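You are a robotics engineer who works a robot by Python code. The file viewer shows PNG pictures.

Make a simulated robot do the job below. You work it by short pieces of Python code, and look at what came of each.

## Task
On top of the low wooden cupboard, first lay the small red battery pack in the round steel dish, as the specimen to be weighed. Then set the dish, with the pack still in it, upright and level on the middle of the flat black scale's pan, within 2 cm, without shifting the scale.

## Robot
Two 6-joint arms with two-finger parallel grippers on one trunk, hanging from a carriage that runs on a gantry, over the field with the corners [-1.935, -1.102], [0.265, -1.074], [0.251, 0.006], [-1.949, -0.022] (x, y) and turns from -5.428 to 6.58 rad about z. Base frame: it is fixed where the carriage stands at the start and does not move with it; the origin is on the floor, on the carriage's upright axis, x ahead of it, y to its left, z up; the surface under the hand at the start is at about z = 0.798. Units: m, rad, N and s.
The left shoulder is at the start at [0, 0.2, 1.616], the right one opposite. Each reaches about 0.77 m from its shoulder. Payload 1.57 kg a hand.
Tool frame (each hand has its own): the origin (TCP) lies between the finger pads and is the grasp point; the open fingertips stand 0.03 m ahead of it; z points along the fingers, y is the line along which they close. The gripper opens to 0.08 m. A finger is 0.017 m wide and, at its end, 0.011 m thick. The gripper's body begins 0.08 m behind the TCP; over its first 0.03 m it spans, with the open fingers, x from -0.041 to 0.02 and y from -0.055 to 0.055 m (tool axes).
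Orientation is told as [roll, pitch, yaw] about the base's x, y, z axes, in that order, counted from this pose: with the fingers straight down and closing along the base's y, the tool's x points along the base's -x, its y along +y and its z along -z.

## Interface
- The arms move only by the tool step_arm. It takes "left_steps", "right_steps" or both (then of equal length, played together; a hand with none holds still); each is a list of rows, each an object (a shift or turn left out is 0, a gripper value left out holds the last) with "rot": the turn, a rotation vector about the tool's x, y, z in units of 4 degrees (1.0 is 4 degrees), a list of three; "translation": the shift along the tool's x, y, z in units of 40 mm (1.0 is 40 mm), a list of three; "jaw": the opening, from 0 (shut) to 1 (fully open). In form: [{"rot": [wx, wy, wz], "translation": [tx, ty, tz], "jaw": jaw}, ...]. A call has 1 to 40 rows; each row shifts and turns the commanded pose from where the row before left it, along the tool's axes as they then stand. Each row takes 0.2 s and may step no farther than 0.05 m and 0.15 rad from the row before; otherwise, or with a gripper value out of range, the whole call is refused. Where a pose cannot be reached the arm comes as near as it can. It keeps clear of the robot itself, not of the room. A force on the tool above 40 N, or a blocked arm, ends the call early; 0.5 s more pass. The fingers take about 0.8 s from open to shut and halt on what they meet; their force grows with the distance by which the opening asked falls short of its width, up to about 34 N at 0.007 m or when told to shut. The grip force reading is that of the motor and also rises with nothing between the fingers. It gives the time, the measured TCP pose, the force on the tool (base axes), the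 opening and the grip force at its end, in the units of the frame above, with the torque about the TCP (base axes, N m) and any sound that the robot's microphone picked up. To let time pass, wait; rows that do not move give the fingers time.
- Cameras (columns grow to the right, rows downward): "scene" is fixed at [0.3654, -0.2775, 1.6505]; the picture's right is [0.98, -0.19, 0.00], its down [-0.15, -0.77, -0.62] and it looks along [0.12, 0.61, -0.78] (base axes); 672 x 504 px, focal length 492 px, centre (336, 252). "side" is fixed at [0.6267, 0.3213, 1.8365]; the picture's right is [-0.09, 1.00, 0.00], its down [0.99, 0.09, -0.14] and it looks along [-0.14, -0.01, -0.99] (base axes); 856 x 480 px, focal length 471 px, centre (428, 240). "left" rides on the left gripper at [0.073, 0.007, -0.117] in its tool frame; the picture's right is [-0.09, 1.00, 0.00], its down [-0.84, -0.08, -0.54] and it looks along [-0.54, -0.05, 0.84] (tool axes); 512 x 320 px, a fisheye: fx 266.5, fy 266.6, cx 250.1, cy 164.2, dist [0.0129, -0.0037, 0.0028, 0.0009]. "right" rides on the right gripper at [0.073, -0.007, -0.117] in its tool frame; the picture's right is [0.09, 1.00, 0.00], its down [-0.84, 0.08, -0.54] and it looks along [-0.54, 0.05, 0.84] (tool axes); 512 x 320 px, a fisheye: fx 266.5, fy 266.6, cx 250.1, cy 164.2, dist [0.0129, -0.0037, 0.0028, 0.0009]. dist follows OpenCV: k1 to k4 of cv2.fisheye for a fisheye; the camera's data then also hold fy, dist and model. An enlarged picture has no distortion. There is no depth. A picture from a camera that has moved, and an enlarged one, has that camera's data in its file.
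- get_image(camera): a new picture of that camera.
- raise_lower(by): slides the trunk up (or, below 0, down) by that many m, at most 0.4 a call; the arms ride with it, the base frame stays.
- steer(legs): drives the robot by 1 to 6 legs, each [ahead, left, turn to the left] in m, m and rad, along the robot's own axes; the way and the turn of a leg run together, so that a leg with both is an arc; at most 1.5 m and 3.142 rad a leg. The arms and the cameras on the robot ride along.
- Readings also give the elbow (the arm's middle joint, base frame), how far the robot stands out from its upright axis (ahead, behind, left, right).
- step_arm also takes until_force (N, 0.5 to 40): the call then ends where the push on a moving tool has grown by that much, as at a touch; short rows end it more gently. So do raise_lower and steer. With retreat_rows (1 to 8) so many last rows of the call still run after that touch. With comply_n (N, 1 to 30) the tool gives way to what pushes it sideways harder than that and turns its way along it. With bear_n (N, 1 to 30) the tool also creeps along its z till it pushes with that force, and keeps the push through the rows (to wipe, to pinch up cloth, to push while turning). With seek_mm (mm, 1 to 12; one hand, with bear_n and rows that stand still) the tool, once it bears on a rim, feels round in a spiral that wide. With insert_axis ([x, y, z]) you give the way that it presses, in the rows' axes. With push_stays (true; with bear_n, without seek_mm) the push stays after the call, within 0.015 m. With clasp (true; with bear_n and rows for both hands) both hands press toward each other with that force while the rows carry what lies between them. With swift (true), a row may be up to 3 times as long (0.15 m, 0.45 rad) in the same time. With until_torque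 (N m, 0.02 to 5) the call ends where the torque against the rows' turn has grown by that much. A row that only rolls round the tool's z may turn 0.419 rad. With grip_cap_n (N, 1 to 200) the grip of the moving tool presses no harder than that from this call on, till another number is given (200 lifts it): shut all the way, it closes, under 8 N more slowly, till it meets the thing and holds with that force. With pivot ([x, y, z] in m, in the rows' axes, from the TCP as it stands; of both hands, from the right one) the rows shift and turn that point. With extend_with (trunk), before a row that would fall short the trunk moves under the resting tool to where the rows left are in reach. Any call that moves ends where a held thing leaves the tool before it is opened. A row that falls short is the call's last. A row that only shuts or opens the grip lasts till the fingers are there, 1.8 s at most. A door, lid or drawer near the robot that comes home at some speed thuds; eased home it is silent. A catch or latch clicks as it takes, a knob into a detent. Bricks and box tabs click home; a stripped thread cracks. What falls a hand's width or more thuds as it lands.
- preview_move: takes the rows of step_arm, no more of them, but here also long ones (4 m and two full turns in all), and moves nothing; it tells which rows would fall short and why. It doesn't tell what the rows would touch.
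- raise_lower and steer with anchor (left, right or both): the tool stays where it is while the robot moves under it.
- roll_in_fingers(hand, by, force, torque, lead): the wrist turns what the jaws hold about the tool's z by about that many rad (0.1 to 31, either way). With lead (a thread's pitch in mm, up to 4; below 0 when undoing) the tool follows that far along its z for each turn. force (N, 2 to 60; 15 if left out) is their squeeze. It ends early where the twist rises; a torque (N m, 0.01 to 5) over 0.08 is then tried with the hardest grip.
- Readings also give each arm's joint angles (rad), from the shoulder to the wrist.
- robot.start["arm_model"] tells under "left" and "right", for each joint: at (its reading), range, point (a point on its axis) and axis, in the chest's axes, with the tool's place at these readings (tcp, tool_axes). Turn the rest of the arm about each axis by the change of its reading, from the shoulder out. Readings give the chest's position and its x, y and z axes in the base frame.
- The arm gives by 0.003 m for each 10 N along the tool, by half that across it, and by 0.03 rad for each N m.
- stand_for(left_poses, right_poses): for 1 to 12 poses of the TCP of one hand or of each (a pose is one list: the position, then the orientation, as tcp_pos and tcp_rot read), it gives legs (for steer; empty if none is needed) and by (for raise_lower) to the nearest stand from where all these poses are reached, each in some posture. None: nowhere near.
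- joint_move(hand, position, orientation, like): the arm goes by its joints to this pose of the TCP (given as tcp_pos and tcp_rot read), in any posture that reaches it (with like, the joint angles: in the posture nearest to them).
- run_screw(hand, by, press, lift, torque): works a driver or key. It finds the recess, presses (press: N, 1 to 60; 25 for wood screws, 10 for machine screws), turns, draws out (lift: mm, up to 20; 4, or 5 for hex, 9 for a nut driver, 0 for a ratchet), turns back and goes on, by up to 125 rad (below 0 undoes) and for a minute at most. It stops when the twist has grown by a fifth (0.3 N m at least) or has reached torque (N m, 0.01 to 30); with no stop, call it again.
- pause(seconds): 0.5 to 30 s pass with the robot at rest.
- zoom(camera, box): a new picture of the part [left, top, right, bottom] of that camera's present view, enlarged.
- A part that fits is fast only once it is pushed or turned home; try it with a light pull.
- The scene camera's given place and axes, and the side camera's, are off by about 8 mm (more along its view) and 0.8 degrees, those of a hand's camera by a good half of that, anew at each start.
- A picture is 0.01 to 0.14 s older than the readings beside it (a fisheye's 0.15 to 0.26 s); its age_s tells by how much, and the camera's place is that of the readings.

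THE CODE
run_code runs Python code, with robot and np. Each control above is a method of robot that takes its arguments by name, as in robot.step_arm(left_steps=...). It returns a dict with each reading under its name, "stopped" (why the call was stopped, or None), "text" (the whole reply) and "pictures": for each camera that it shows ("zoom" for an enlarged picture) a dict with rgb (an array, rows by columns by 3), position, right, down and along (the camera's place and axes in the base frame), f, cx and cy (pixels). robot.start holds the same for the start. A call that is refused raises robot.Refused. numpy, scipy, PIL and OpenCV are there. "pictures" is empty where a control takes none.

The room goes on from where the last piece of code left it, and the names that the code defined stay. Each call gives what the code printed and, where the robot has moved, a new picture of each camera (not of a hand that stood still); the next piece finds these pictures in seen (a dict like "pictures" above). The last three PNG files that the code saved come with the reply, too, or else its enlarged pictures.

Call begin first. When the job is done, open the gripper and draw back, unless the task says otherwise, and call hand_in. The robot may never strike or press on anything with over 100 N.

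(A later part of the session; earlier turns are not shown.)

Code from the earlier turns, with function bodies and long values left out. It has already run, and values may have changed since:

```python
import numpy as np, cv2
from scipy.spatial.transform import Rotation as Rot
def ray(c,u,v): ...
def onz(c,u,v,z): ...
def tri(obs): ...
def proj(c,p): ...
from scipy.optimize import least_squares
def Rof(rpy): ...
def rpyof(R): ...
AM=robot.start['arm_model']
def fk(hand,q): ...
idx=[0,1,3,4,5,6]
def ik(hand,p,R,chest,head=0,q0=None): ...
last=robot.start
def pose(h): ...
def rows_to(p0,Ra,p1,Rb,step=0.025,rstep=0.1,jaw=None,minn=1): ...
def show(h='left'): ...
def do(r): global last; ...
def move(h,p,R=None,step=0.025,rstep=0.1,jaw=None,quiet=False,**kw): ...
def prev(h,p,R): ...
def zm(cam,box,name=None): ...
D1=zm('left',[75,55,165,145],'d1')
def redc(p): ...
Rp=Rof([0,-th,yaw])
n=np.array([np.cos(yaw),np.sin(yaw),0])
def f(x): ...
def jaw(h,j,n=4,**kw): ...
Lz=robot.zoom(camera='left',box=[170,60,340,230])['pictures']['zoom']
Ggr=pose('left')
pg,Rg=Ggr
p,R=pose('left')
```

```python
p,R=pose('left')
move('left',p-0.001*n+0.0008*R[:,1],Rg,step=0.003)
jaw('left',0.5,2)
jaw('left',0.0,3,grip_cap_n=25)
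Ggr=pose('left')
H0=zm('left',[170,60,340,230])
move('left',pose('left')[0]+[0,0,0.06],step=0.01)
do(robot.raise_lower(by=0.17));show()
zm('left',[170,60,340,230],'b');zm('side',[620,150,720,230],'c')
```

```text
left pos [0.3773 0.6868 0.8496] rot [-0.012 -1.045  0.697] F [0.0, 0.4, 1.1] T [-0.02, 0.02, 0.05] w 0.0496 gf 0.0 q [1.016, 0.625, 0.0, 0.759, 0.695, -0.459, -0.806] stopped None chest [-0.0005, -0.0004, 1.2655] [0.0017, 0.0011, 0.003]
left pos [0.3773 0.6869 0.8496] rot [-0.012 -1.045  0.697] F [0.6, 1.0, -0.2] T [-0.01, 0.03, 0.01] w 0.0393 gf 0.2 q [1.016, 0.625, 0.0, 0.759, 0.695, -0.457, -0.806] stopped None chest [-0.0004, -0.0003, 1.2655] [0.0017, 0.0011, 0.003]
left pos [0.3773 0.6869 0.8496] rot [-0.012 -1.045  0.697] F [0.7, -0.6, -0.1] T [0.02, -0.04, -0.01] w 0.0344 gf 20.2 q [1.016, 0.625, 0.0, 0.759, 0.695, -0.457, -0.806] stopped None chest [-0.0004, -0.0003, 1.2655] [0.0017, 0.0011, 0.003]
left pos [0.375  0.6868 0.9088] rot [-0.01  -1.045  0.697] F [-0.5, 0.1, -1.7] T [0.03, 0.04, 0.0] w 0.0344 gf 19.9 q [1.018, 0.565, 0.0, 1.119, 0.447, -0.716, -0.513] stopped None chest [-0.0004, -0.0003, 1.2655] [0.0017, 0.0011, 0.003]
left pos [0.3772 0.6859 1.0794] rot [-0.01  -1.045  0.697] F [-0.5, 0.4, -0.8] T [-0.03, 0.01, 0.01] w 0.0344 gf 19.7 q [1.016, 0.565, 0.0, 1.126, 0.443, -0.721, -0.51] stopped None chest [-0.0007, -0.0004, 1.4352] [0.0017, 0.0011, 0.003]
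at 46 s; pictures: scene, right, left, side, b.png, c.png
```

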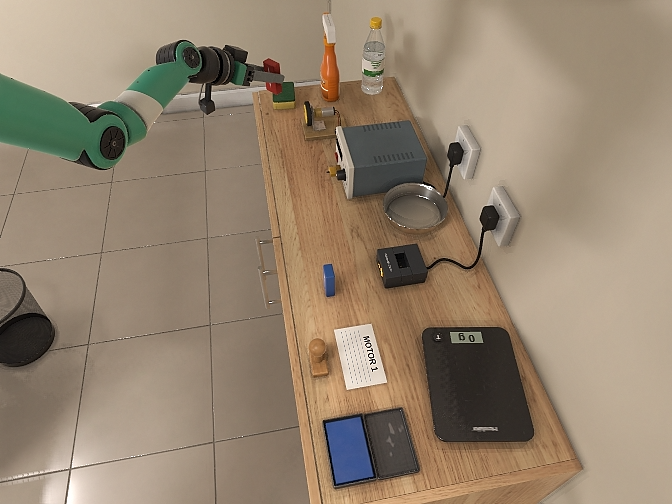

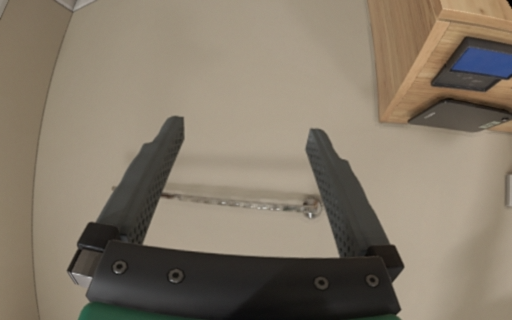

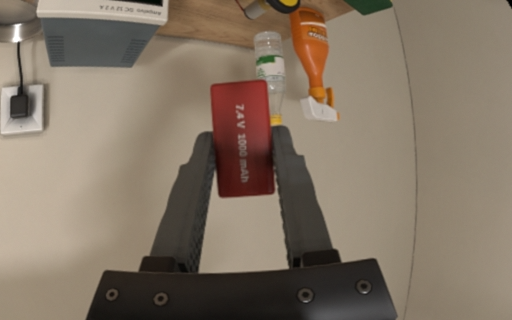

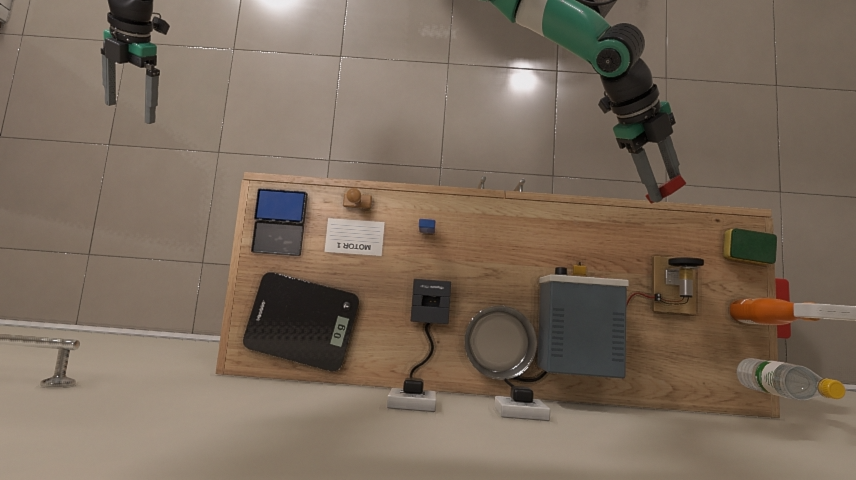

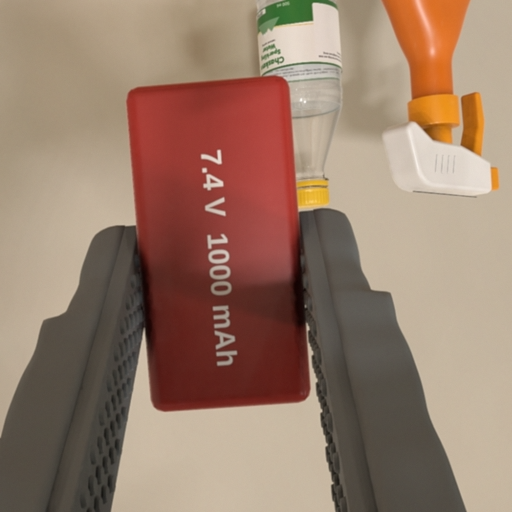

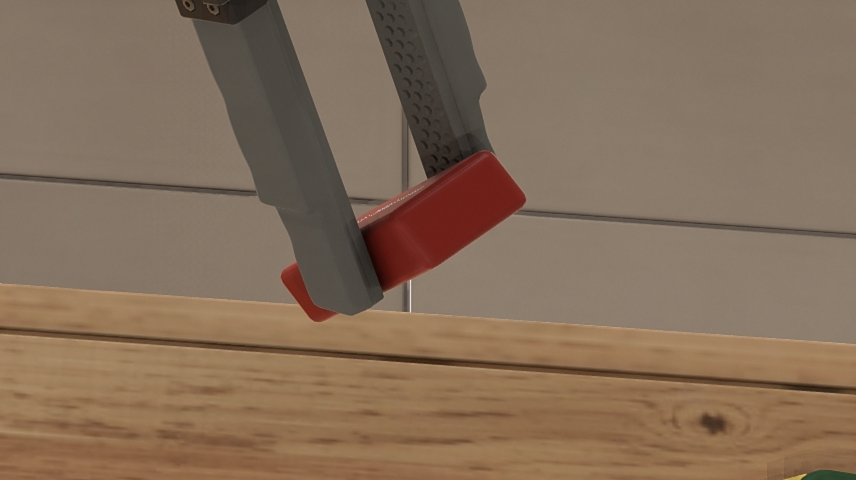

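```python
Rz=lambda a:Rot.from_euler('z',a).as_matrix()
pg,Rg=Ggr
# pack frame (n,w,a) in tool
nn=np.array([np.cos(0.697),np.sin(0.697),0]);ww=np.array([-nn[1],nn[0],0])
Mp=Rg.T@np.c_[nn,ww,[0,0,1]]
def Rplace(yw):
    f_=np.array([np.cos(yw),np.sin(yw),0]);dn=np.array([0,0,-1.]);a_=-f_
    return np.c_[dn,np.cross(a_,dn),a_]@Mp.T
print(Rplace(0.5),np.linalg.det(Rplace(0.5)))
def margin(q):
    rg=np.array(AM['left']['range'])[idx];x=q[idx];m=np.minimum(x-rg[:,0],rg[:,1]-x);m[2]=min(m[2],x[2]-0.35);return m.min()
for hd in (-0.2,-0.5):
  for cz in (1.38,1.42,1.46):
    for yw in (0.3,0.5,1.0,1.2):
        ch=np.array([0.24,-0.005,cz]);out=[]
        for z in (0.838,0.92):
            best=min([ik('left',[0.665,0.465,z],Rplace(yw),ch,hd,[1,0.3,0,1,0,-.5,s6]) for s6 in (-2.5,2.5)],key=lambda t:t[1]-1e-3*margin(t[0]))
            out.append((best[0].round(2),round(best[1],3)))
        print(hd,cz,yw,*out)
```

```text
[[ 0.759   0.4847  0.4347]
 [ 0.4147 -0.8746  0.2511]
 [ 0.5019 -0.0104 -0.8649]] 0.9999999999999999
-0.2 1.38 0.3 (array([ 0.91,  0.38,  0.  ,  1.  ,  0.24, -0.9 ,  2.63]), np.float64(0.0)) (array([ 0.89,  0.25,  0.  ,  1.37,  0.21, -0.96,  2.7 ]), np.float64(0.041))
-0.2 1.38 0.5 (array([ 0.85,  0.35,  0.  ,  1.04,  0.08, -0.87,  2.96]), np.float64(0.0)) (array([ 0.84,  0.23,  0.  ,  1.4 ,  0.07, -0.96,  2.99]), np.float64(0.038))
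-0.2 1.38 1.0 (array([ 0.7 ,  0.4 ,  0.  ,  0.96, -0.32, -0.92, -2.5 ]), np.float64(0.0)) (array([ 0.72,  0.26,  0.  ,  1.34, -0.29, -0.96, -2.59]), np.float64(0.045))
-0.2 1.38 1.2 (array([ 0.65,  0.47,  0.  ,  0.84, -0.44, -0.96, -2.2 ]), np.float64(0.001)) (array([ 0.68,  0.3 ,  0.  ,  1.25, -0.4 , -0.96, -2.33]), np.float64(0.054))
-0.2 1.42 0.3 (array([ 0.91,  0.49,  0.  ,  0.62,  0.32, -0.64,  2.52]), np.float64(0.0)) (array([ 0.9 ,  0.31,  0.  ,  1.2 ,  0.22, -0.96,  2.67]), np.float64(0.019))
-0.2 1.42 0.5 (array([ 0.85,  0.45,  0.  ,  0.69,  0.11, -0.62,  2.93]), np.float64(0.0)) (array([ 0.85,  0.29,  0.  ,  1.25,  0.07, -0.96,  2.98]), np.float64(0.015))
-0.2 1.42 1.0 (array([ 0.7 ,  0.53,  0.  ,  0.53, -0.43, -0.64, -2.34]), np.float64(0.0)) (array([ 0.71,  0.33,  0.  ,  1.16, -0.3 , -0.96, -2.55]), np.float64(0.022))
-0.2 1.42 1.2 (array([ 0.65,  0.67,  0.  ,  0.25, -0.64, -0.62, -1.93]), np.float64(0.004)) (array([ 0.67,  0.4 ,  0.  ,  1.01, -0.43, -0.96, -2.25]), np.float64(0.03))
-0.2 1.46 0.3 (array([ 0.9 ,  0.59,  0.  ,  0.25,  0.48, -0.37,  2.34]), np.float64(0.02)) (array([ 0.91,  0.37,  0.  ,  1.02,  0.24, -0.91,  2.63]), np.float64(0.0))
-0.2 1.46 0.5 (array([ 0.85,  0.59,  0.  ,  0.25,  0.19, -0.3 ,  2.84]), np.float64(0.017)) (array([ 0.85,  0.35,  0.  ,  1.06,  0.08, -0.88,  2.96]), np.float64(0.0))
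-0.2 1.46 1.0 (array([ 0.71,  0.6 ,  0.  ,  0.25, -0.58, -0.41, -2.18]), np.float64(0.023)) (array([ 0.7 ,  0.4 ,  0.  ,  0.98, -0.32, -0.93, -2.5 ]), np.float64(0.0))
-0.2 1.46 1.2 (array([0.68, 0.61, 0.  , 0.25, 2.48, 0.51, 1.24]), np.float64(0.03)) (array([ 0.65,  0.47,  0.  ,  0.84, -0.44, -0.96, -2.2 ]), np.float64(0.002))
-0.5 1.38 0.3 (array([ 1.36,  0.26,  0.  ,  1.15,  0.32, -0.96,  2.47]), np.float64(0.005)) (array([ 1.33,  0.12,  0.  ,  1.51,  0.28, -0.96,  2.56]), np.float64(0.05))
-0.5 1.38 0.5 (array([ 1.3 ,  0.23,  0.  ,  1.22,  0.17, -0.95,  2.78]), np.float64(0.0)) (array([ 1.29,  0.11,  0.  ,  1.55,  0.15, -0.96,  2.83]), np.float64(0.044))
-0.5 1.38 1.0 (array([ 1.13,  0.25,  0.  ,  1.2 , -0.24, -0.96, -2.68]), np.float64(0.001)) (array([ 1.15,  0.11,  0.  ,  1.54, -0.21, -0.96, -2.75]), np.float64(0.046))
-0.5 1.38 1.2 (array([ 1.08,  0.29,  0.  ,  1.11, -0.37, -0.96, -2.38]), np.float64(0.009)) (array([ 1.11,  0.13,  0.  ,  1.49, -0.33, -0.96, -2.49]), np.float64(0.054))
-0.5 1.42 0.3 (array([ 1.36,  0.34,  0.  ,  0.88,  0.37, -0.79,  2.38]), np.float64(0.0)) (array([ 1.34,  0.19,  0.  ,  1.34,  0.3 , -0.96,  2.52]), np.float64(0.03))
-0.5 1.42 0.5 (array([ 1.3 ,  0.3 ,  0.  ,  0.95,  0.2 , -0.74,  2.73]), np.float64(0.0)) (array([ 1.29,  0.17,  0.  ,  1.39,  0.16, -0.96,  2.81]), np.float64(0.023))
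-0.5 1.42 1.0 (array([ 1.13,  0.31,  0.  ,  0.92, -0.28, -0.76, -2.61]), np.float64(0.0)) (array([ 1.14,  0.17,  0.  ,  1.38, -0.22, -0.96, -2.72]), np.float64(0.026))
-0.5 1.42 1.2 (array([ 1.08,  0.37,  0.  ,  0.83, -0.43, -0.81, -2.28]), np.float64(0.0)) (array([ 1.1 ,  0.2 ,  0.  ,  1.31, -0.35, -0.96, -2.44]), np.float64(0.034))
-0.5 1.46 0.3 (array([ 1.36,  0.56,  0.  ,  0.25,  0.65, -0.42,  2.04]), np.float64(0.004)) (array([ 1.36,  0.26,  0.  ,  1.16,  0.31, -0.96,  2.47]), np.float64(0.006))
-0.5 1.46 0.5 (array([ 1.3 ,  0.5 ,  0.  ,  0.37,  0.38, -0.38,  2.53]), np.float64(0.0)) (array([ 1.3 ,  0.23,  0.  ,  1.23,  0.17, -0.96,  2.78]), np.float64(0.0))
-0.5 1.46 1.0 (array([ 1.13,  0.56,  0.  ,  0.25, -0.56, -0.37, -2.29]), np.float64(0.001)) (array([ 1.13,  0.24,  0.  ,  1.21, -0.23, -0.96, -2.69]), np.float64(0.002))
-0.5 1.46 1.2 (array([1.08, 0.57, 0.  , 0.25, 2.45, 0.47, 1.19]), np.float64(0.007)) (array([ 1.08,  0.28,  0.  ,  1.12, -0.37, -0.96, -2.38]), np.float64(0.01))
at 46 s; pictures: none, as the robot has not moved
```

```python
do(robot.raise_lower(by=0.115));show()
Rt=Rof([0,-0.9,1.2])
print(ik('left',[0.17,0.56,1.10],Rt,np.array([0,0,1.55])))
print(prev('left',[0.17,0.56,1.10],Rt))
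```

```text
left pos [0.3774 0.6865 1.192 ] rot [-0.012 -1.045  0.697] F [0.3, 0.7, -0.6] T [-0.01, 0.0, -0.02] w 0.0344 gf 20.6 q [1.016, 0.564, 0.0, 1.131, 0.442, -0.724, -0.506] stopped None chest [-0.0002, -0.0001, 1.5499] [0.0017, 0.0011, 0.003]
(array([ 1.0749, -0.1572,  0.    ,  1.8449, -0.1371, -0.7962,  0.1742]), np.float64(9.590474798223781e-09))
every row is in reach
at 48 s; pictures: scene, right, left, side
```

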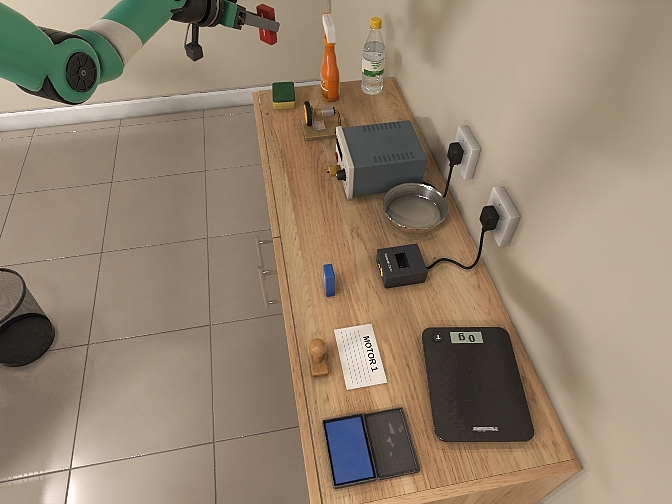

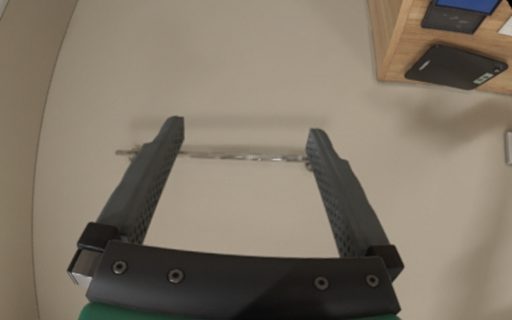

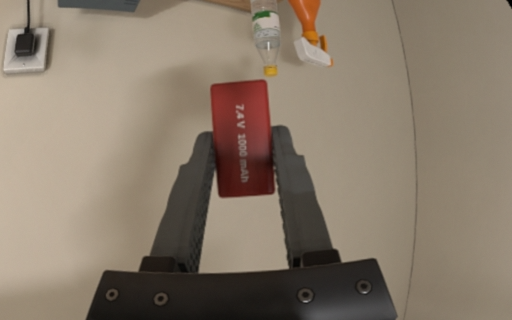

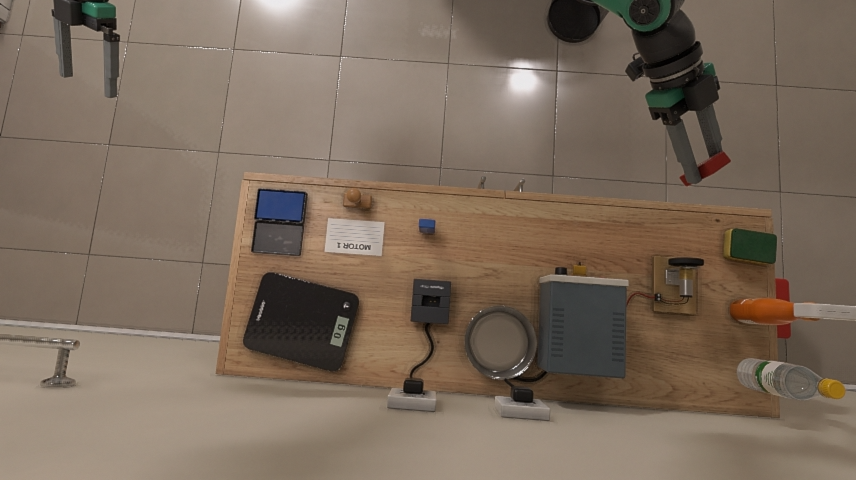

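```python
move('left',[0.17,0.56,1.10],Rt)
do(robot.steer(legs=[[0,0,-0.4],[0.22,0.083,0]]));print(last['text'])
```

```text
left pos [0.1691 0.5599 1.1017] rot [ 0.007 -0.901  1.197] F [0.2, -1.0, -1.3] T [-0.04, 0.0, 0.01] w 0.0344 gf 20.3 q [1.07, -0.159, 0.0, 1.859, -0.148, -0.81, 0.183] stopped None chest [-0.0002, 0.0, 1.5498] [0.0017, 0.0011, 0.003]
time: 54.0
left_tcp_pos: [0.609, 0.4422, 1.1006]
left_tcp_rot: [0.006, -0.901, 0.796]
left_contact_force: [-0.6, 0.0, -0.5]
left_wrist_torque: [0.0, 0.0, -0.02]
left_width: 0.0344
left_gripper_force: 20.4
left_joint angles: [1.07, -0.159, 0.0, 1.859, -0.148, -0.81, 0.182]
left_elbow: [0.3044, 0.1673, 1.2462]
right_tcp_pos: [0.3656, -0.3897, 1.085]
right_tcp_rot: [0.004, -0.9, -0.756]
right_contact_force: [-0.6, 0.5, -0.2]
right_wrist_torque: [0.01, 0.04, 0.02]
right_width: 0.0801
right_gripper_force: 0.1
right_joint angles: [0.368, -0.52, 0.0, 2.047, 0.026, -0.627, -0.03]
right_elbow: [0.0693, -0.1097, 1.2669]
trunk travel left (down, up): [-0.548, 0.088]
robot x, y, heading: [0.2293, -0.0089, -0.403]
stands out: [0.314, 0.179, 0.596, 0.358]
chest position: [0.2341, -0.0076, 1.547]
chest axes: [[0.9206, -0.3904, 0.0], [0.3904, 0.9206, -0.0001], [0.0001, 0.0001, 1.0]]
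at 54 s; pictures: scene, right, left, side
```

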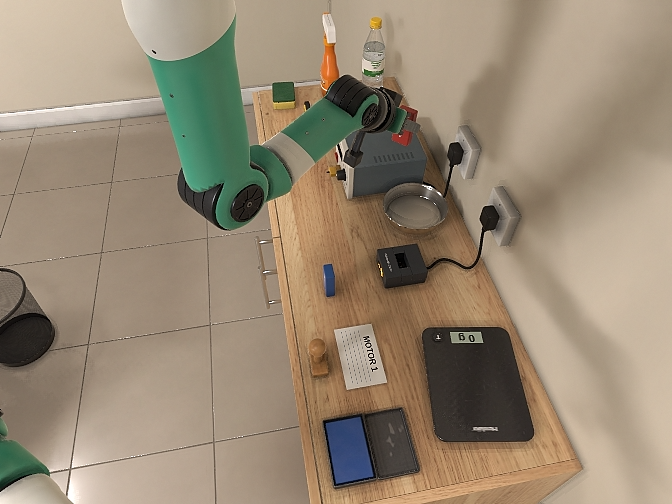

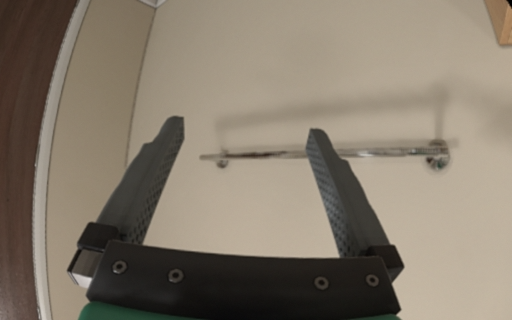

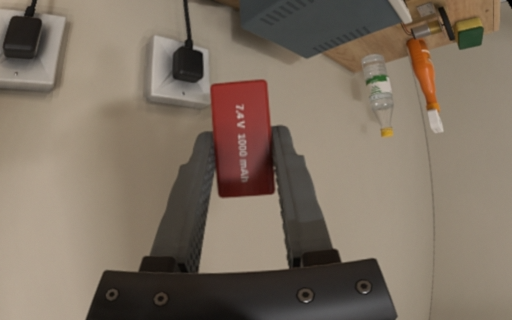

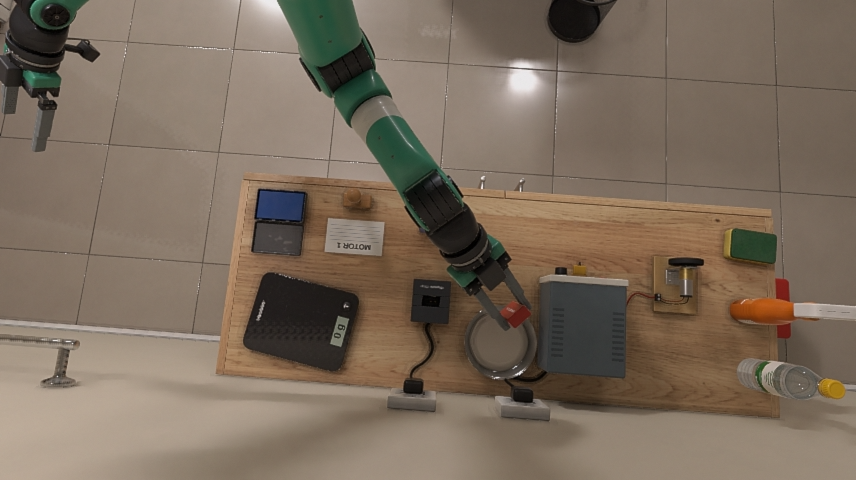

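```python
CAL=[]
def cal():
    CAL.append((robot.get_image(camera='left')['pictures']['left'],pose('left')))
def chest(): return np.array(last['chest position'])
def head(): return float(np.arctan2(last['chest axes'][0][1],last['chest axes'][0][0]))
print(head())
p,R=pose('left')
move('left',[0.61,0.44,1.05],Rof([0,-0.8,0.8]));cal()
for k in range(4):
    p,R=pose('left');move('left',[0.61,0.44,1.05],R@Rz(0.68),rstep=0.12);cal()
RP=Rplace(0.95)
print(ik('left',[0.655,0.455,0.99],RP,chest(),head(),last['left_joint angles']))
print(prev('left',[0.655,0.455,0.98],RP))
```

```text
-0.4010837315774098
left pos [0.61   0.4393 1.0509] rot [-0.004 -0.8    0.806] F [0.7, 0.3, -1.4] T [-0.02, 0.03, -0.02] w 0.0344 gf 20.2 q [1.073, -0.105, 0.0, 1.665, -0.131, -0.766, 0.188] stopped None chest [0.2351, -0.0085, 1.5479] [0.2319, -0.0111, -0.403]
left pos [0.611  0.4401 1.0502] rot [ 0.577 -0.59  -0.06 ] F [0.2, 0.1, -0.9] T [0.01, 0.0, -0.02] w 0.0344 gf 20.3 q [1.075, -0.099, 0.0, 1.658, -0.134, -0.768, -0.496] stopped None chest [0.2351, -0.0085, 1.5479] [0.2319, -0.0111, -0.403]
left pos [0.6092 0.4394 1.0505] rot [ 0.786 -0.149 -0.619] F [0.3, -0.2, 0.0] T [0.03, 0.0, 0.04] w 0.0344 gf 20.6 q [1.075, -0.105, 0.0, 1.663, -0.133, -0.768, -1.175] stopped None chest [0.2351, -0.0085, 1.5479] [0.2319, -0.0111, -0.403]
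left pos [0.6106 0.4391 1.0488] rot [ 0.741  0.332 -1.112] F [-0.5, 0.1, -0.9] T [-0.01, -0.01, -0.02] w 0.0344 gf 20.4 q [1.07, -0.098, 0.0, 1.649, -0.14, -0.763, -1.847] stopped None chest [0.2351, -0.0085, 1.5479] [0.2319, -0.0111, -0.403]
left pos [0.6094 0.4411 1.0494] rot [ 0.401  0.713 -1.765] F [0.6, 0.4, -0.3] T [0.04, -0.01, 0.02] w 0.0344 gf 20.1 q [1.08, -0.101, 0.0, 1.658, -0.126, -0.764, -2.541] stopped None chest [0.2351, -0.0085, 1.5479] [0.2319, -0.0111, -0.403]
(array([ 0.9905,  0.2644,  0.    ,  1.1057, -0.2444, -0.8913, -2.6702]), np.float64(7.492894083842399e-09))
every row is in reach
at 62 s; pictures: scene, left, side
```

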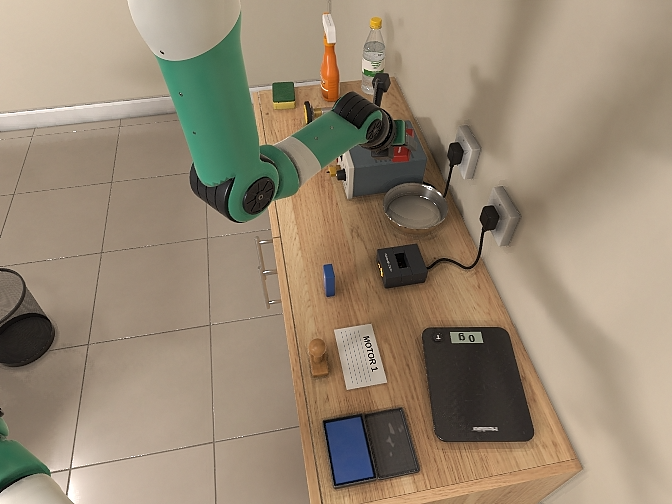

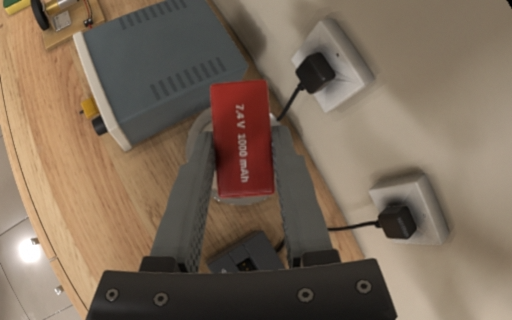

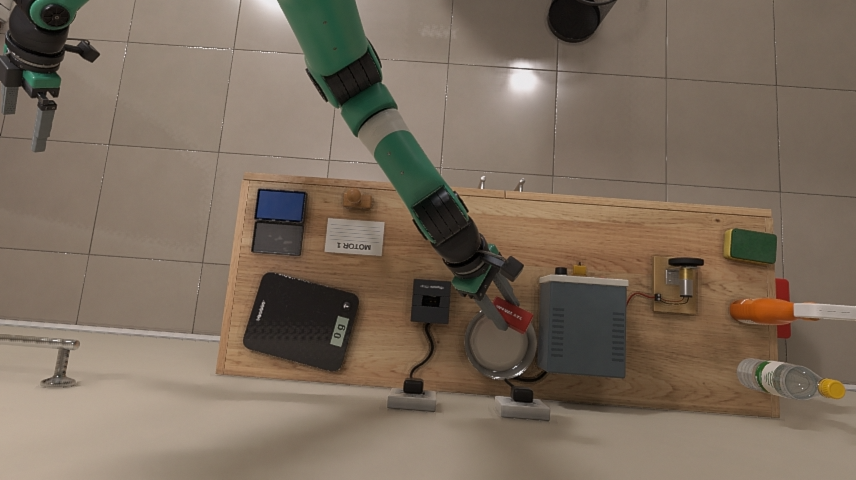

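```python
move('left',[0.665,0.46,0.975],RP,step=0.015);cal()
do(robot.raise_lower(by=-0.045));show();cal()
W1=zm('left',[130,30,370,270],'a')
```

```text
left pos [0.665  0.4592 0.9755] rot [-0.013  0.521 -2.193] F [-0.8, -1.2, -0.9] T [-0.02, 0.02, 0.02] w 0.0344 gf 20.1 q [0.986, 0.344, 0.0, 0.916, -0.272, -0.791, -2.628] stopped None chest [0.235, -0.0085, 1.5479] [0.2319, -0.0111, -0.403]
left pos [0.6648 0.4608 0.9309] rot [-0.013  0.521 -2.193] F [0.2, 0.9, -0.6] T [-0.02, 0.01, -0.03] w 0.0344 gf 20.8 q [0.984, 0.346, 0.0, 0.911, -0.272, -0.785, -2.627] stopped None chest [0.2352, -0.0069, 1.5044] [0.2319, -0.0111, -0.403]
at 65 s; pictures: scene, right, left, side, a.png
```

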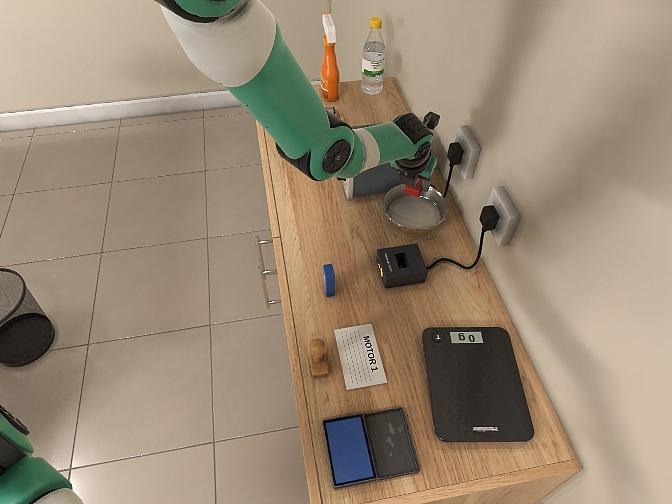

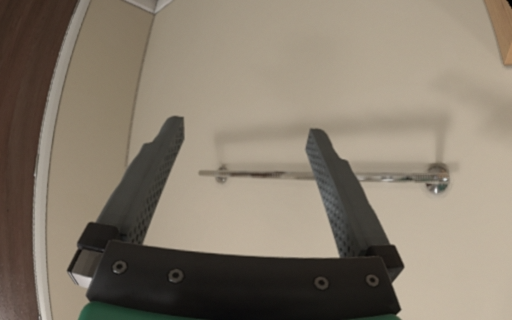

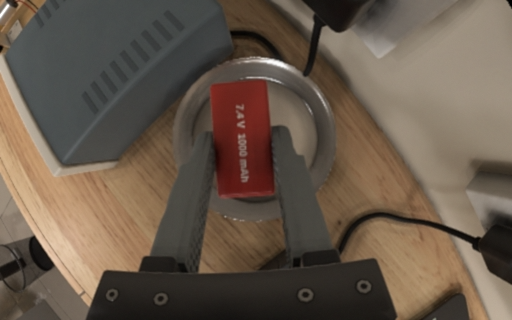

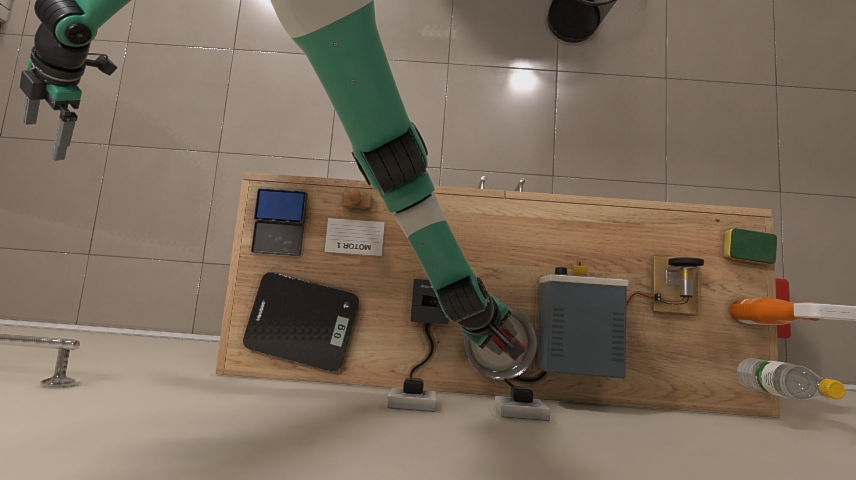

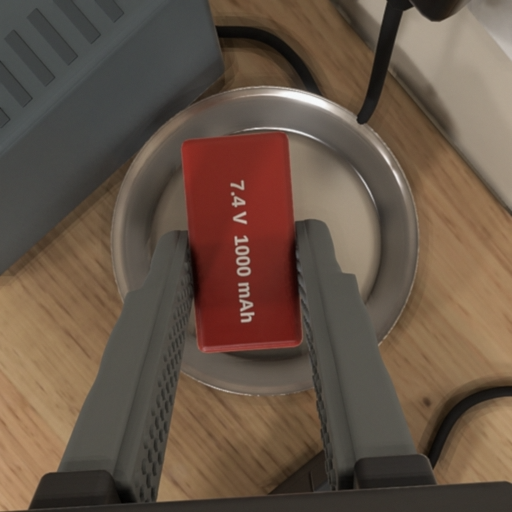

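```python
def fitc(P):
    P=np.array(P)[:,:2];A=np.c_[2*P,np.ones(len(P))];s=np.linalg.lstsq(A,(P**2).sum(1),rcond=None)[0];return s[:2],np.sqrt(s[2]+s[0]**2+s[1]**2)
rim=[(111,240),(420,243),(262,86),(262,395),(150,137),(375,133),(385,340),(190,377)]
for z in (0.828,0.835): print(z,fitc([onz(W1,*uv,z) for uv in rim]))
p,R=pose('left')
ztop=p[2]-0.026-0.004+0.016
print('pack corners',np.array([onz(W1,*uv,ztop) for uv in [(181,139),(288,131),(302,347),(198,353)]]))
print('pack c',onz(W1,242,243,ztop),'cam',W1['position'],W1['along'])
print('model pack centre',p+R@(Rg.T@(np.array([0.4000-0.003-0.004,0.6982+0.003-0.004,0.834])+0.009*nn-pg)))
```

```text
0.828 (array([0.674 , 0.4741]), np.float64(0.07699683459948825))
0.835 (array([0.6741, 0.4737]), np.float64(0.07476504229225353))
pack corners [[0.676  0.5102 0.9169]
 [0.703  0.4902 0.9169]
 [0.6634 0.4354 0.9169]
 [0.6364 0.455  0.9169]]
pack c [0.6698 0.4728 0.9169] cam [0.6757 0.459  1.0695] [-0.0785 -0.0029 -0.9969]
model pack centre [0.672  0.4747 0.9032]
at 65 s; pictures: none, as the robot has not moved
```

```python
move('left',[0.670,0.463,0.942],RP,step=0.005)
do(robot.raise_lower(by=-0.08,until_force=4));show()
zm('left',[110,10,390,290],'a')
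if not last['stopped']:
    p,R=pose('left')
    move('left',[0.670,0.463,0.828],RP,step=0.002,until_force=2.5)
zm('left',[110,10,390,290],'b');zm('scene',[360,150,480,240],'c')
```

```text
left pos [0.6702 0.4622 0.9408] rot [-0.018  0.53  -2.194] F [-0.9, 0.8, -0.8] T [-0.05, 0.04, 0.02] w 0.0344 gf 20.5 q [0.979, 0.344, 0.0, 0.955, -0.274, -0.824, -2.63] stopped None chest [0.2352, -0.0069, 1.5045] [0.2319, -0.0111, -0.403]
left pos [0.6699 0.4608 0.8613] rot [-0.018  0.532 -2.194] F [-0.2, 0.1, -0.8] T [0.02, 0.06, 0.02] w 0.0344 gf 20.5 q [0.977, 0.339, 0.0, 0.974, -0.271, -0.836, -2.634] stopped None chest [0.2342, -0.0076, 1.4237] [0.2319, -0.0111, -0.403]
left pos [0.6696 0.4619 0.8442] rot [-0.004  0.527 -2.19 ] F [0.3, -0.6, 0.1] T [-0.02, -0.05, -0.01] w 0.0344 gf 20.2 q [0.988, 0.386, 0.0, 0.813, -0.283, -0.723, -2.606] stopped stopped in row 12 (left hand): the force on the tool changed by as much as was asked; the commanded pose now lies on the row's line, as far along as the tool got chest [0.2344, -0.0076, 1.4238] [0.2319, -0.0111, -0.403]
at 74 s; pictures: scene, right, left, side, a.png, b.png, c.png
```

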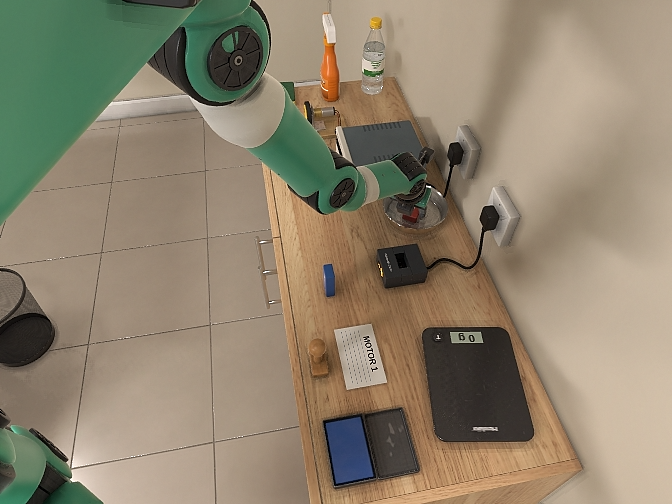

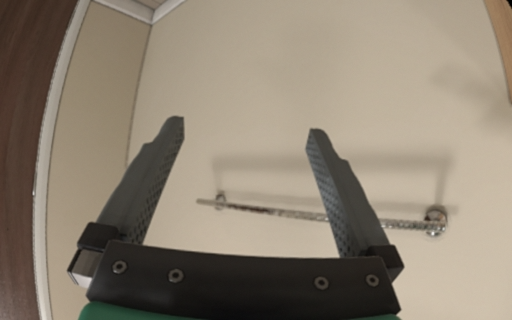

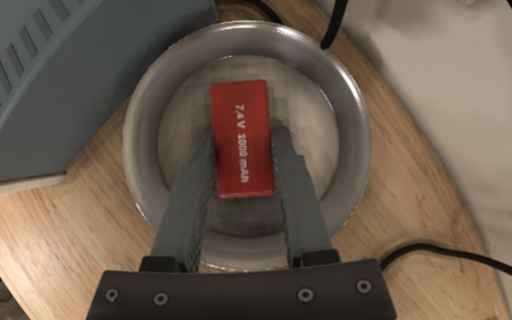

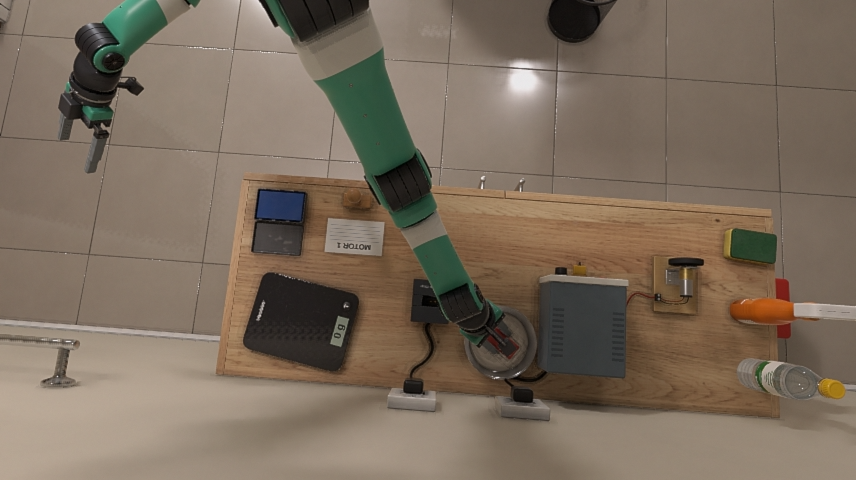

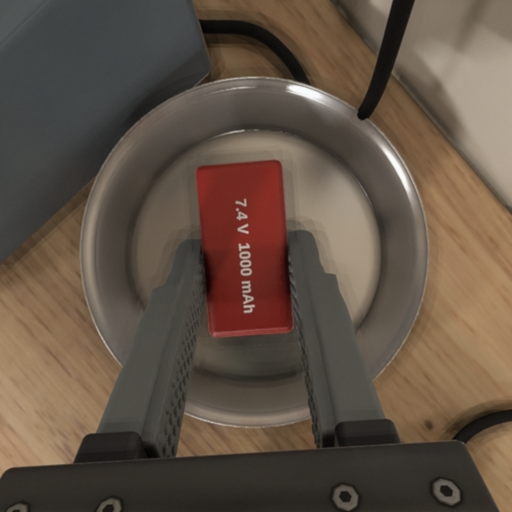

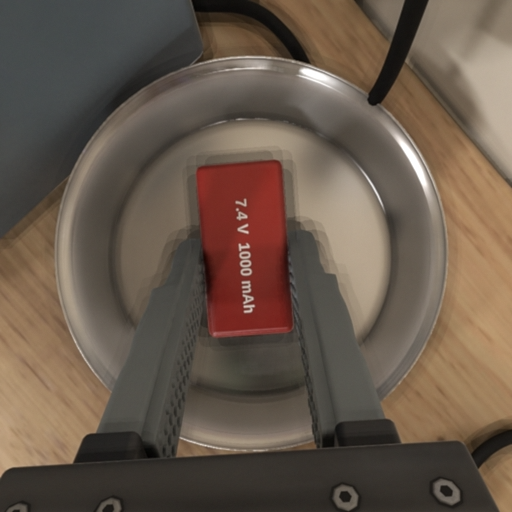

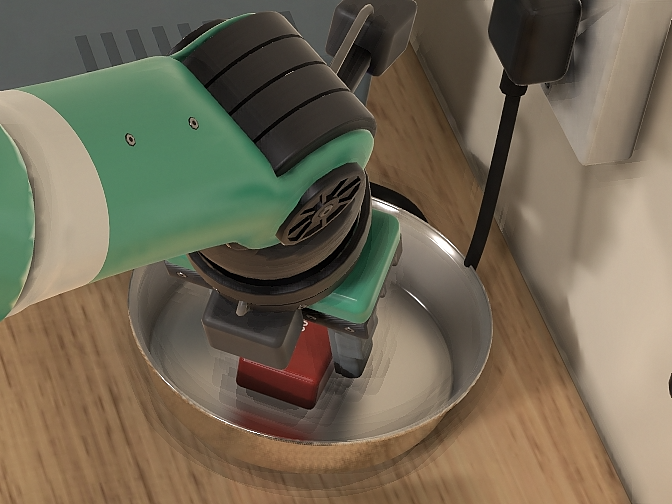

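```python
Wb=zm('left',[110,10,390,290])
jaw('left',0.47,2);jaw('left',0.62,3)
p,R=pose('left')
move('left',p+[0,0,0.015],R,step=0.003)
do(robot.raise_lower(by=0.09));show()
jaw('left',1.0,3);cal()
W2=zm('left',[150,40,350,240],'a');SC2=zm('scene',[360,165,472,249],'b')
```

```text
left pos [0.67   0.4624 0.8429] rot [-0.004  0.525 -2.19 ] F [0.4, 0.5, -0.4] T [0.0, 0.01, 0.0] w 0.0375 gf 0.1 q [0.988, 0.382, 0.0, 0.819, -0.283, -0.726, -2.608] stopped None chest [0.2343, -0.0076, 1.4238] [0.2319, -0.0111, -0.403]
left pos [0.67   0.4624 0.843 ] rot [-0.004  0.525 -2.19 ] F [0.2, 0.4, -0.1] T [0.0, 0.0, 0.01] w 0.0496 gf 0.1 q [0.988, 0.382, 0.0, 0.819, -0.283, -0.726, -2.608] stopped None chest [0.2343, -0.0076, 1.4238] [0.2319, -0.0111, -0.403]
left pos [0.6697 0.4631 0.8581] rot [-0.004  0.525 -2.19 ] F [-0.4, -0.5, 0.0] T [0.02, -0.01, 0.02] w 0.0496 gf 0.1 q [0.986, 0.346, 0.0, 0.948, -0.257, -0.817, -2.642] stopped None chest [0.2343, -0.0076, 1.4238] [0.2319, -0.0111, -0.403]
left pos [0.6699 0.4622 0.9488] rot [-0.004  0.525 -2.19 ] F [0.1, -0.2, -0.1] T [0.01, -0.02, -0.03] w 0.0496 gf 0.0 q [0.986, 0.346, 0.0, 0.948, -0.257, -0.815, -2.642] stopped None chest [0.2354, -0.0083, 1.5127] [0.2319, -0.0111, -0.403]
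left pos [0.67   0.4624 0.9499] rot [-0.004  0.525 -2.19 ] F [1.1, -0.6, -0.3] T [-0.03, 0.01, 0.02] w 0.0798 gf 0.0 q [0.986, 0.344, 0.0, 0.956, -0.255, -0.822, -2.644] stopped None chest [0.2354, -0.0083, 1.5126] [0.2319, -0.0111, -0.403]
at 81 s; pictures: scene, right, left, side, a.png, b.png
```

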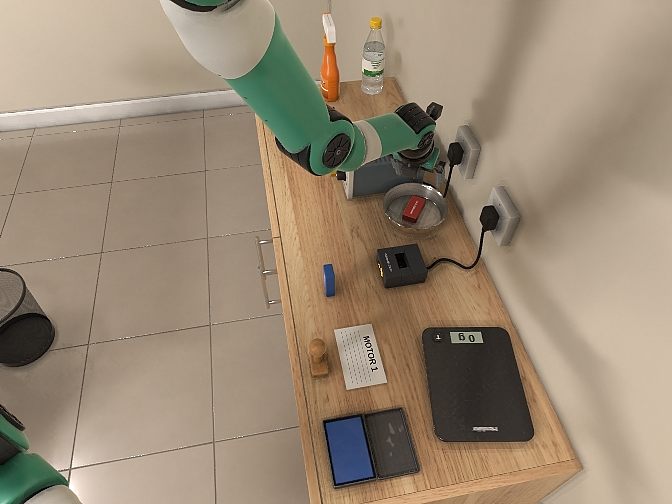

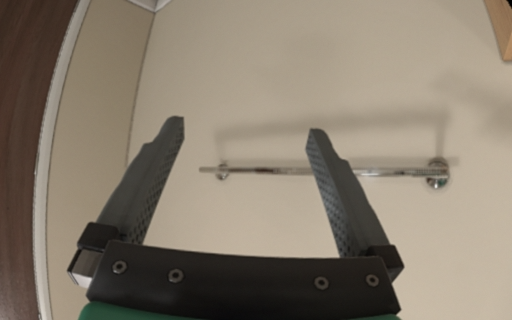

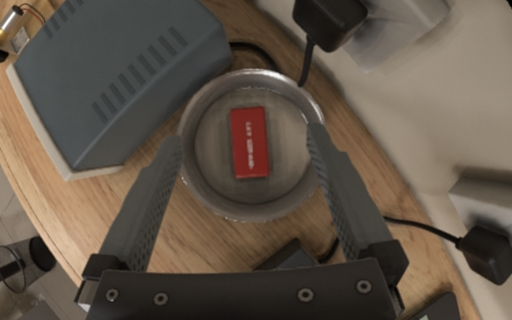

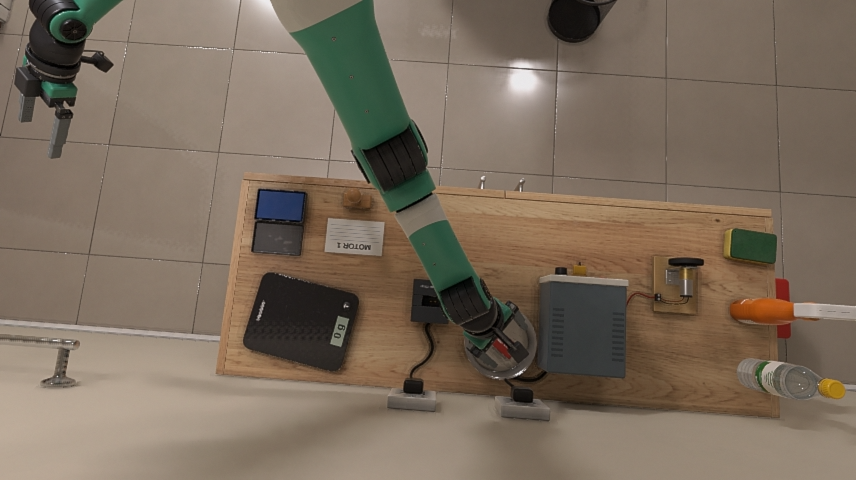

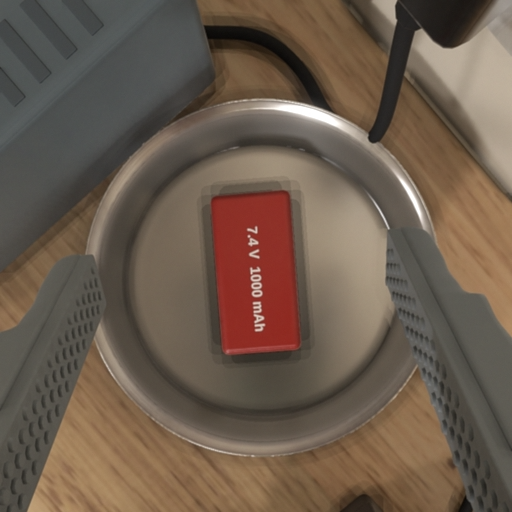

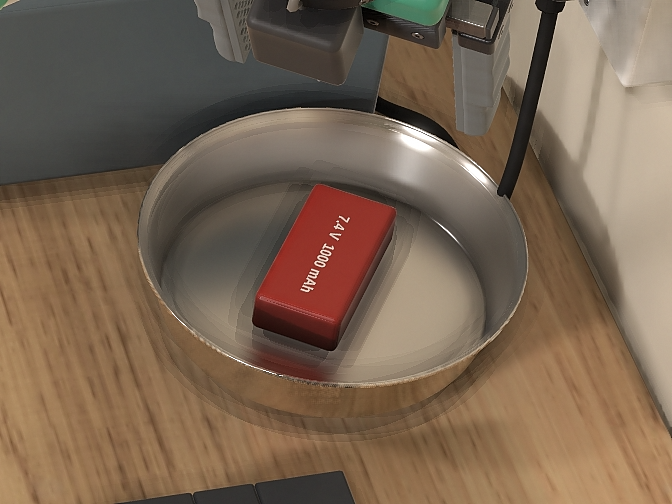

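```python
def mount(c,ps):
    p,R=ps;return R.T@(c['position']-p),R.T@np.c_[c['right'],c['down'],c['along']]
for c,ps in CAL: print(mount(c,ps)[0],mount(c,ps)[1][:,2])
mask=np.full((320,512),255,np.uint8)
cv2.fillPoly(mask,[np.array([(205,75),(275,72),(300,120),(345,250),(410,250),(410,320),(70,320),(80,250),(135,250),(185,130)])],0)
mask2=mask.copy();cv2.fillPoly(mask2,[np.array([(165,125),(325,115),(410,245),(410,320),(70,320),(80,250)])],0)
sift=cv2.SIFT_create(contrastThreshold=0.015)
F=[]
for i,(c,ps) in enumerate(CAL):
    g=cv2.resize(cv2.cvtColor(c['rgb'],cv2.COLOR_RGB2GRAY),None,fx=2,fy=2,interpolation=cv2.INTER_CUBIC)
    k,d=sift.detectAndCompute(g,cv2.resize(mask2,None,fx=2,fy=2));F.append((np.array([x.pt for x in k])/2-0.25,d))
def corr(c,x):
    c=dict(c);C=np.c_[c['right'],c['down'],c['along']]
    c['position']=np.array(c['position'])+C@x[:3];C=C@Rot.from_rotvec(x[3:]).as_matrix()
    c['right'],c['down'],c['along']=C.T;return c
def nrm(c,uv):
    K=np.array([[c['f'],0,c['cx']],[0,c['fy'],c['cy']],[0,0,1.]])
    xy=cv2.fisheye.undistortPoints(uv.reshape(-1,1,2).astype(float),K,np.array(c['dist'],float))[:,0];d=np.c_[xy,np.ones(len(xy))];return d/np.linalg.norm(d,axis=1)[:,None]
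M=[];bf=cv2.BFMatcher()
for i in range(len(CAL)):
    for j in range(i+1,len(CAL)):
        m=[a for a,b in bf.knnMatch(F[i][1],F[j][1],k=2) if a.distance<0.7*b.distance]
        if len(m)<5: continue
        M.append((i,j,nrm(CAL[i][0],F[i][0][[a.queryIdx for a in m]]),nrm(CAL[j][0],F[j][0][[a.trainIdx for a in m]])))
def res(x):
    out=[];cs=[corr(c,x) for c,_ in CAL]
    for i,j,a,b in M:
        A=a@np.array([cs[i]['right'],cs[i]['down'],cs[i]['along']]);B=b@np.array([cs[j]['right'],cs[j]['down'],cs[j]['along']])
        t=cs[j]['position']-cs[i]['position'];t/=np.linalg.norm(t)
        na=np.cross(t,A);nb=np.cross(t,B)
        out.append((na*B).sum(1)/np.sqrt((na**2).sum(1)+(nb**2).sum(1)+1e-9)*266)
    return np.concatenate(out)
print([(i,j,len(a)) for i,j,a,b in M])
s=least_squares(lambda x:np.r_[res(x),x[:3]/0.006,x[3:]/0.012],np.zeros(6),loss='cauchy',f_scale=1.0,x_scale=[.005]*3+[.01]*3)
print(s.x,np.median(abs(res(np.zeros(6)))),np.median(abs(res(s.x))))
XC=s.x
```

```text
[ 0.0732  0.0054 -0.1179] [-0.541  -0.0501  0.8394]
[ 0.0737  0.0055 -0.1174] [-0.5383 -0.0508  0.8412]
[ 0.0722  0.0047 -0.1169] [-0.5412 -0.0471  0.8396]
[ 0.0726  0.0065 -0.1177] [-0.5395 -0.0515  0.8404]
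[ 0.0734  0.0083 -0.1172] [-0.5415 -0.0477  0.8393]
[ 0.0735  0.0069 -0.1165] [-0.5393 -0.0514  0.8405]
[ 0.0732  0.0084 -0.1179] [-0.5379 -0.0512  0.8414]
[ 0.0724  0.0082 -0.1159] [-0.5398 -0.0498  0.8403]
[(0, 1, 62), (0, 2, 5), (0, 4, 12), (0, 5, 8), (0, 6, 8), (0, 7, 7), (1, 2, 19), (1, 3, 5), (1, 4, 11), (1, 5, 5), (1, 6, 9), (2, 3, 52), (2, 4, 7), (2, 5, 11), (2, 6, 12), (3, 4, 35), (3, 5, 11), (3, 6, 7), (3, 7, 9), (4, 5, 49), (4, 6, 26), (4, 7, 37), (5, 6, 114), (5, 7, 149), (6, 7, 151)]
[ 0.0046  0.0147 -0.0092  0.0099  0.0059 -0.0071] 1.074072233169424 0.7109319392903146
at 81 s; pictures: none, as the robot has not moved
```

```python
rim2=[(87,255),(262,98),(262,456),(140,150),(400,168),(150,419),(385,407),(436,240)]
rimb=[(55,255),(448,255),(252,56),(255,450),(110,117),(400,122),(110,390),(400,384)]
for z in (0.825,0.83,0.835,0.84):
    print(z,fitc([onz(W2,*uv,z) for uv in rim2]),fitc([onz(Wb,*uv,z) for uv in rimb]),fitc([onz(W1,*uv,z) for uv in rim]))
for z in (0.82,0.825,0.83):
    c4=np.array([onz(W2,*uv,z) for uv in [(210,196),(290,190),(301,349),(223,355)]]);print(z,np.linalg.norm(c4[0]-c4[3]),np.linalg.norm(c4[0]-c4[1]),c4.mean(0))
# profile from D1: intersect rays with vertical plane through dish centre, facing the camera
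cD=np.array([0.674,0.474,0]);v=cD-D1['position'];v[2]=0;dist=np.linalg.norm(v);v/=dist;u=np.array([-v[1],v[0],0])
def onplane(c,uv,off=0):
    o,d=ray(c,*uv);t=((cD+off*v-o)@v)/(d@v);P=o+t*d;return round((P-cD)@u,4),round(P[2],4)
for nme,uv in [('rimL',(93,314)),('rimR',(480,322)),('wall top L',(104,300)),('wall top R',(471,308)),('wall bot L',(114,243)),('wall bot R',(447,252))]: print(nme,onplane(D1,uv))
print('near rim',onplane(D1,(288,286),-0.075),'far rim',onplane(D1,(288,352),0.075),'near bottom',onplane(D1,(285,210),-0.063),'foot',onplane(D1,(285,199),-0.05))
```

```text
0.825 (array([0.674 , 0.4723]), np.float64(0.07709465434850987)) (array([0.6748, 0.4721]), np.float64(0.0793444254802168)) (array([0.674 , 0.4743]), np.float64(0.07795331701687037))
0.83 (array([0.6741, 0.4721]), np.float64(0.07562000525997611)) (array([0.6751, 0.4718]), np.float64(0.07680945980992068)) (array([0.674, 0.474]), np.float64(0.07635917965455773))
0.835 (array([0.6742, 0.4718]), np.float64(0.07414535617144241)) (array([0.6753, 0.4715]), np.float64(0.07427449413962665)) (array([0.6741, 0.4737]), np.float64(0.07476504229225353))
0.84 (array([0.6744, 0.4716]), np.float64(0.07267070708291315)) (array([0.6755, 0.4711]), np.float64(0.0717395284693295)) (array([0.6741, 0.4734]), np.float64(0.07317090492994564))
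0.82 0.07049401634139996 0.03525065331441617 [0.675  0.4762 0.82  ]
0.825 0.06917093044910647 0.03458904195340979 [0.6751 0.4759 0.825 ]
0.83 0.06784784455681298 0.033927430592403475 [0.6752 0.4756 0.83  ]
rimL (np.float64(-0.0811), np.float64(0.8396))
rimR (np.float64(0.0668), np.float64(0.8419))
wall top L (np.float64(-0.0769), np.float64(0.8339))
wall top R (np.float64(0.0634), np.float64(0.8355))
wall bot L (np.float64(-0.0713), np.float64(0.8109))
wall bot R (np.float64(0.0554), np.float64(0.8101))
near rim (np.float64(-0.009), np.float64(0.8443)) far rim (np.float64(-0.0152), np.float64(0.8421)) near bottom (np.float64(-0.0075), np.float64(0.8129)) foot (np.float64(-0.0074), np.float64(0.8048))
at 81 s; pictures: none, as the robot has not moved
```

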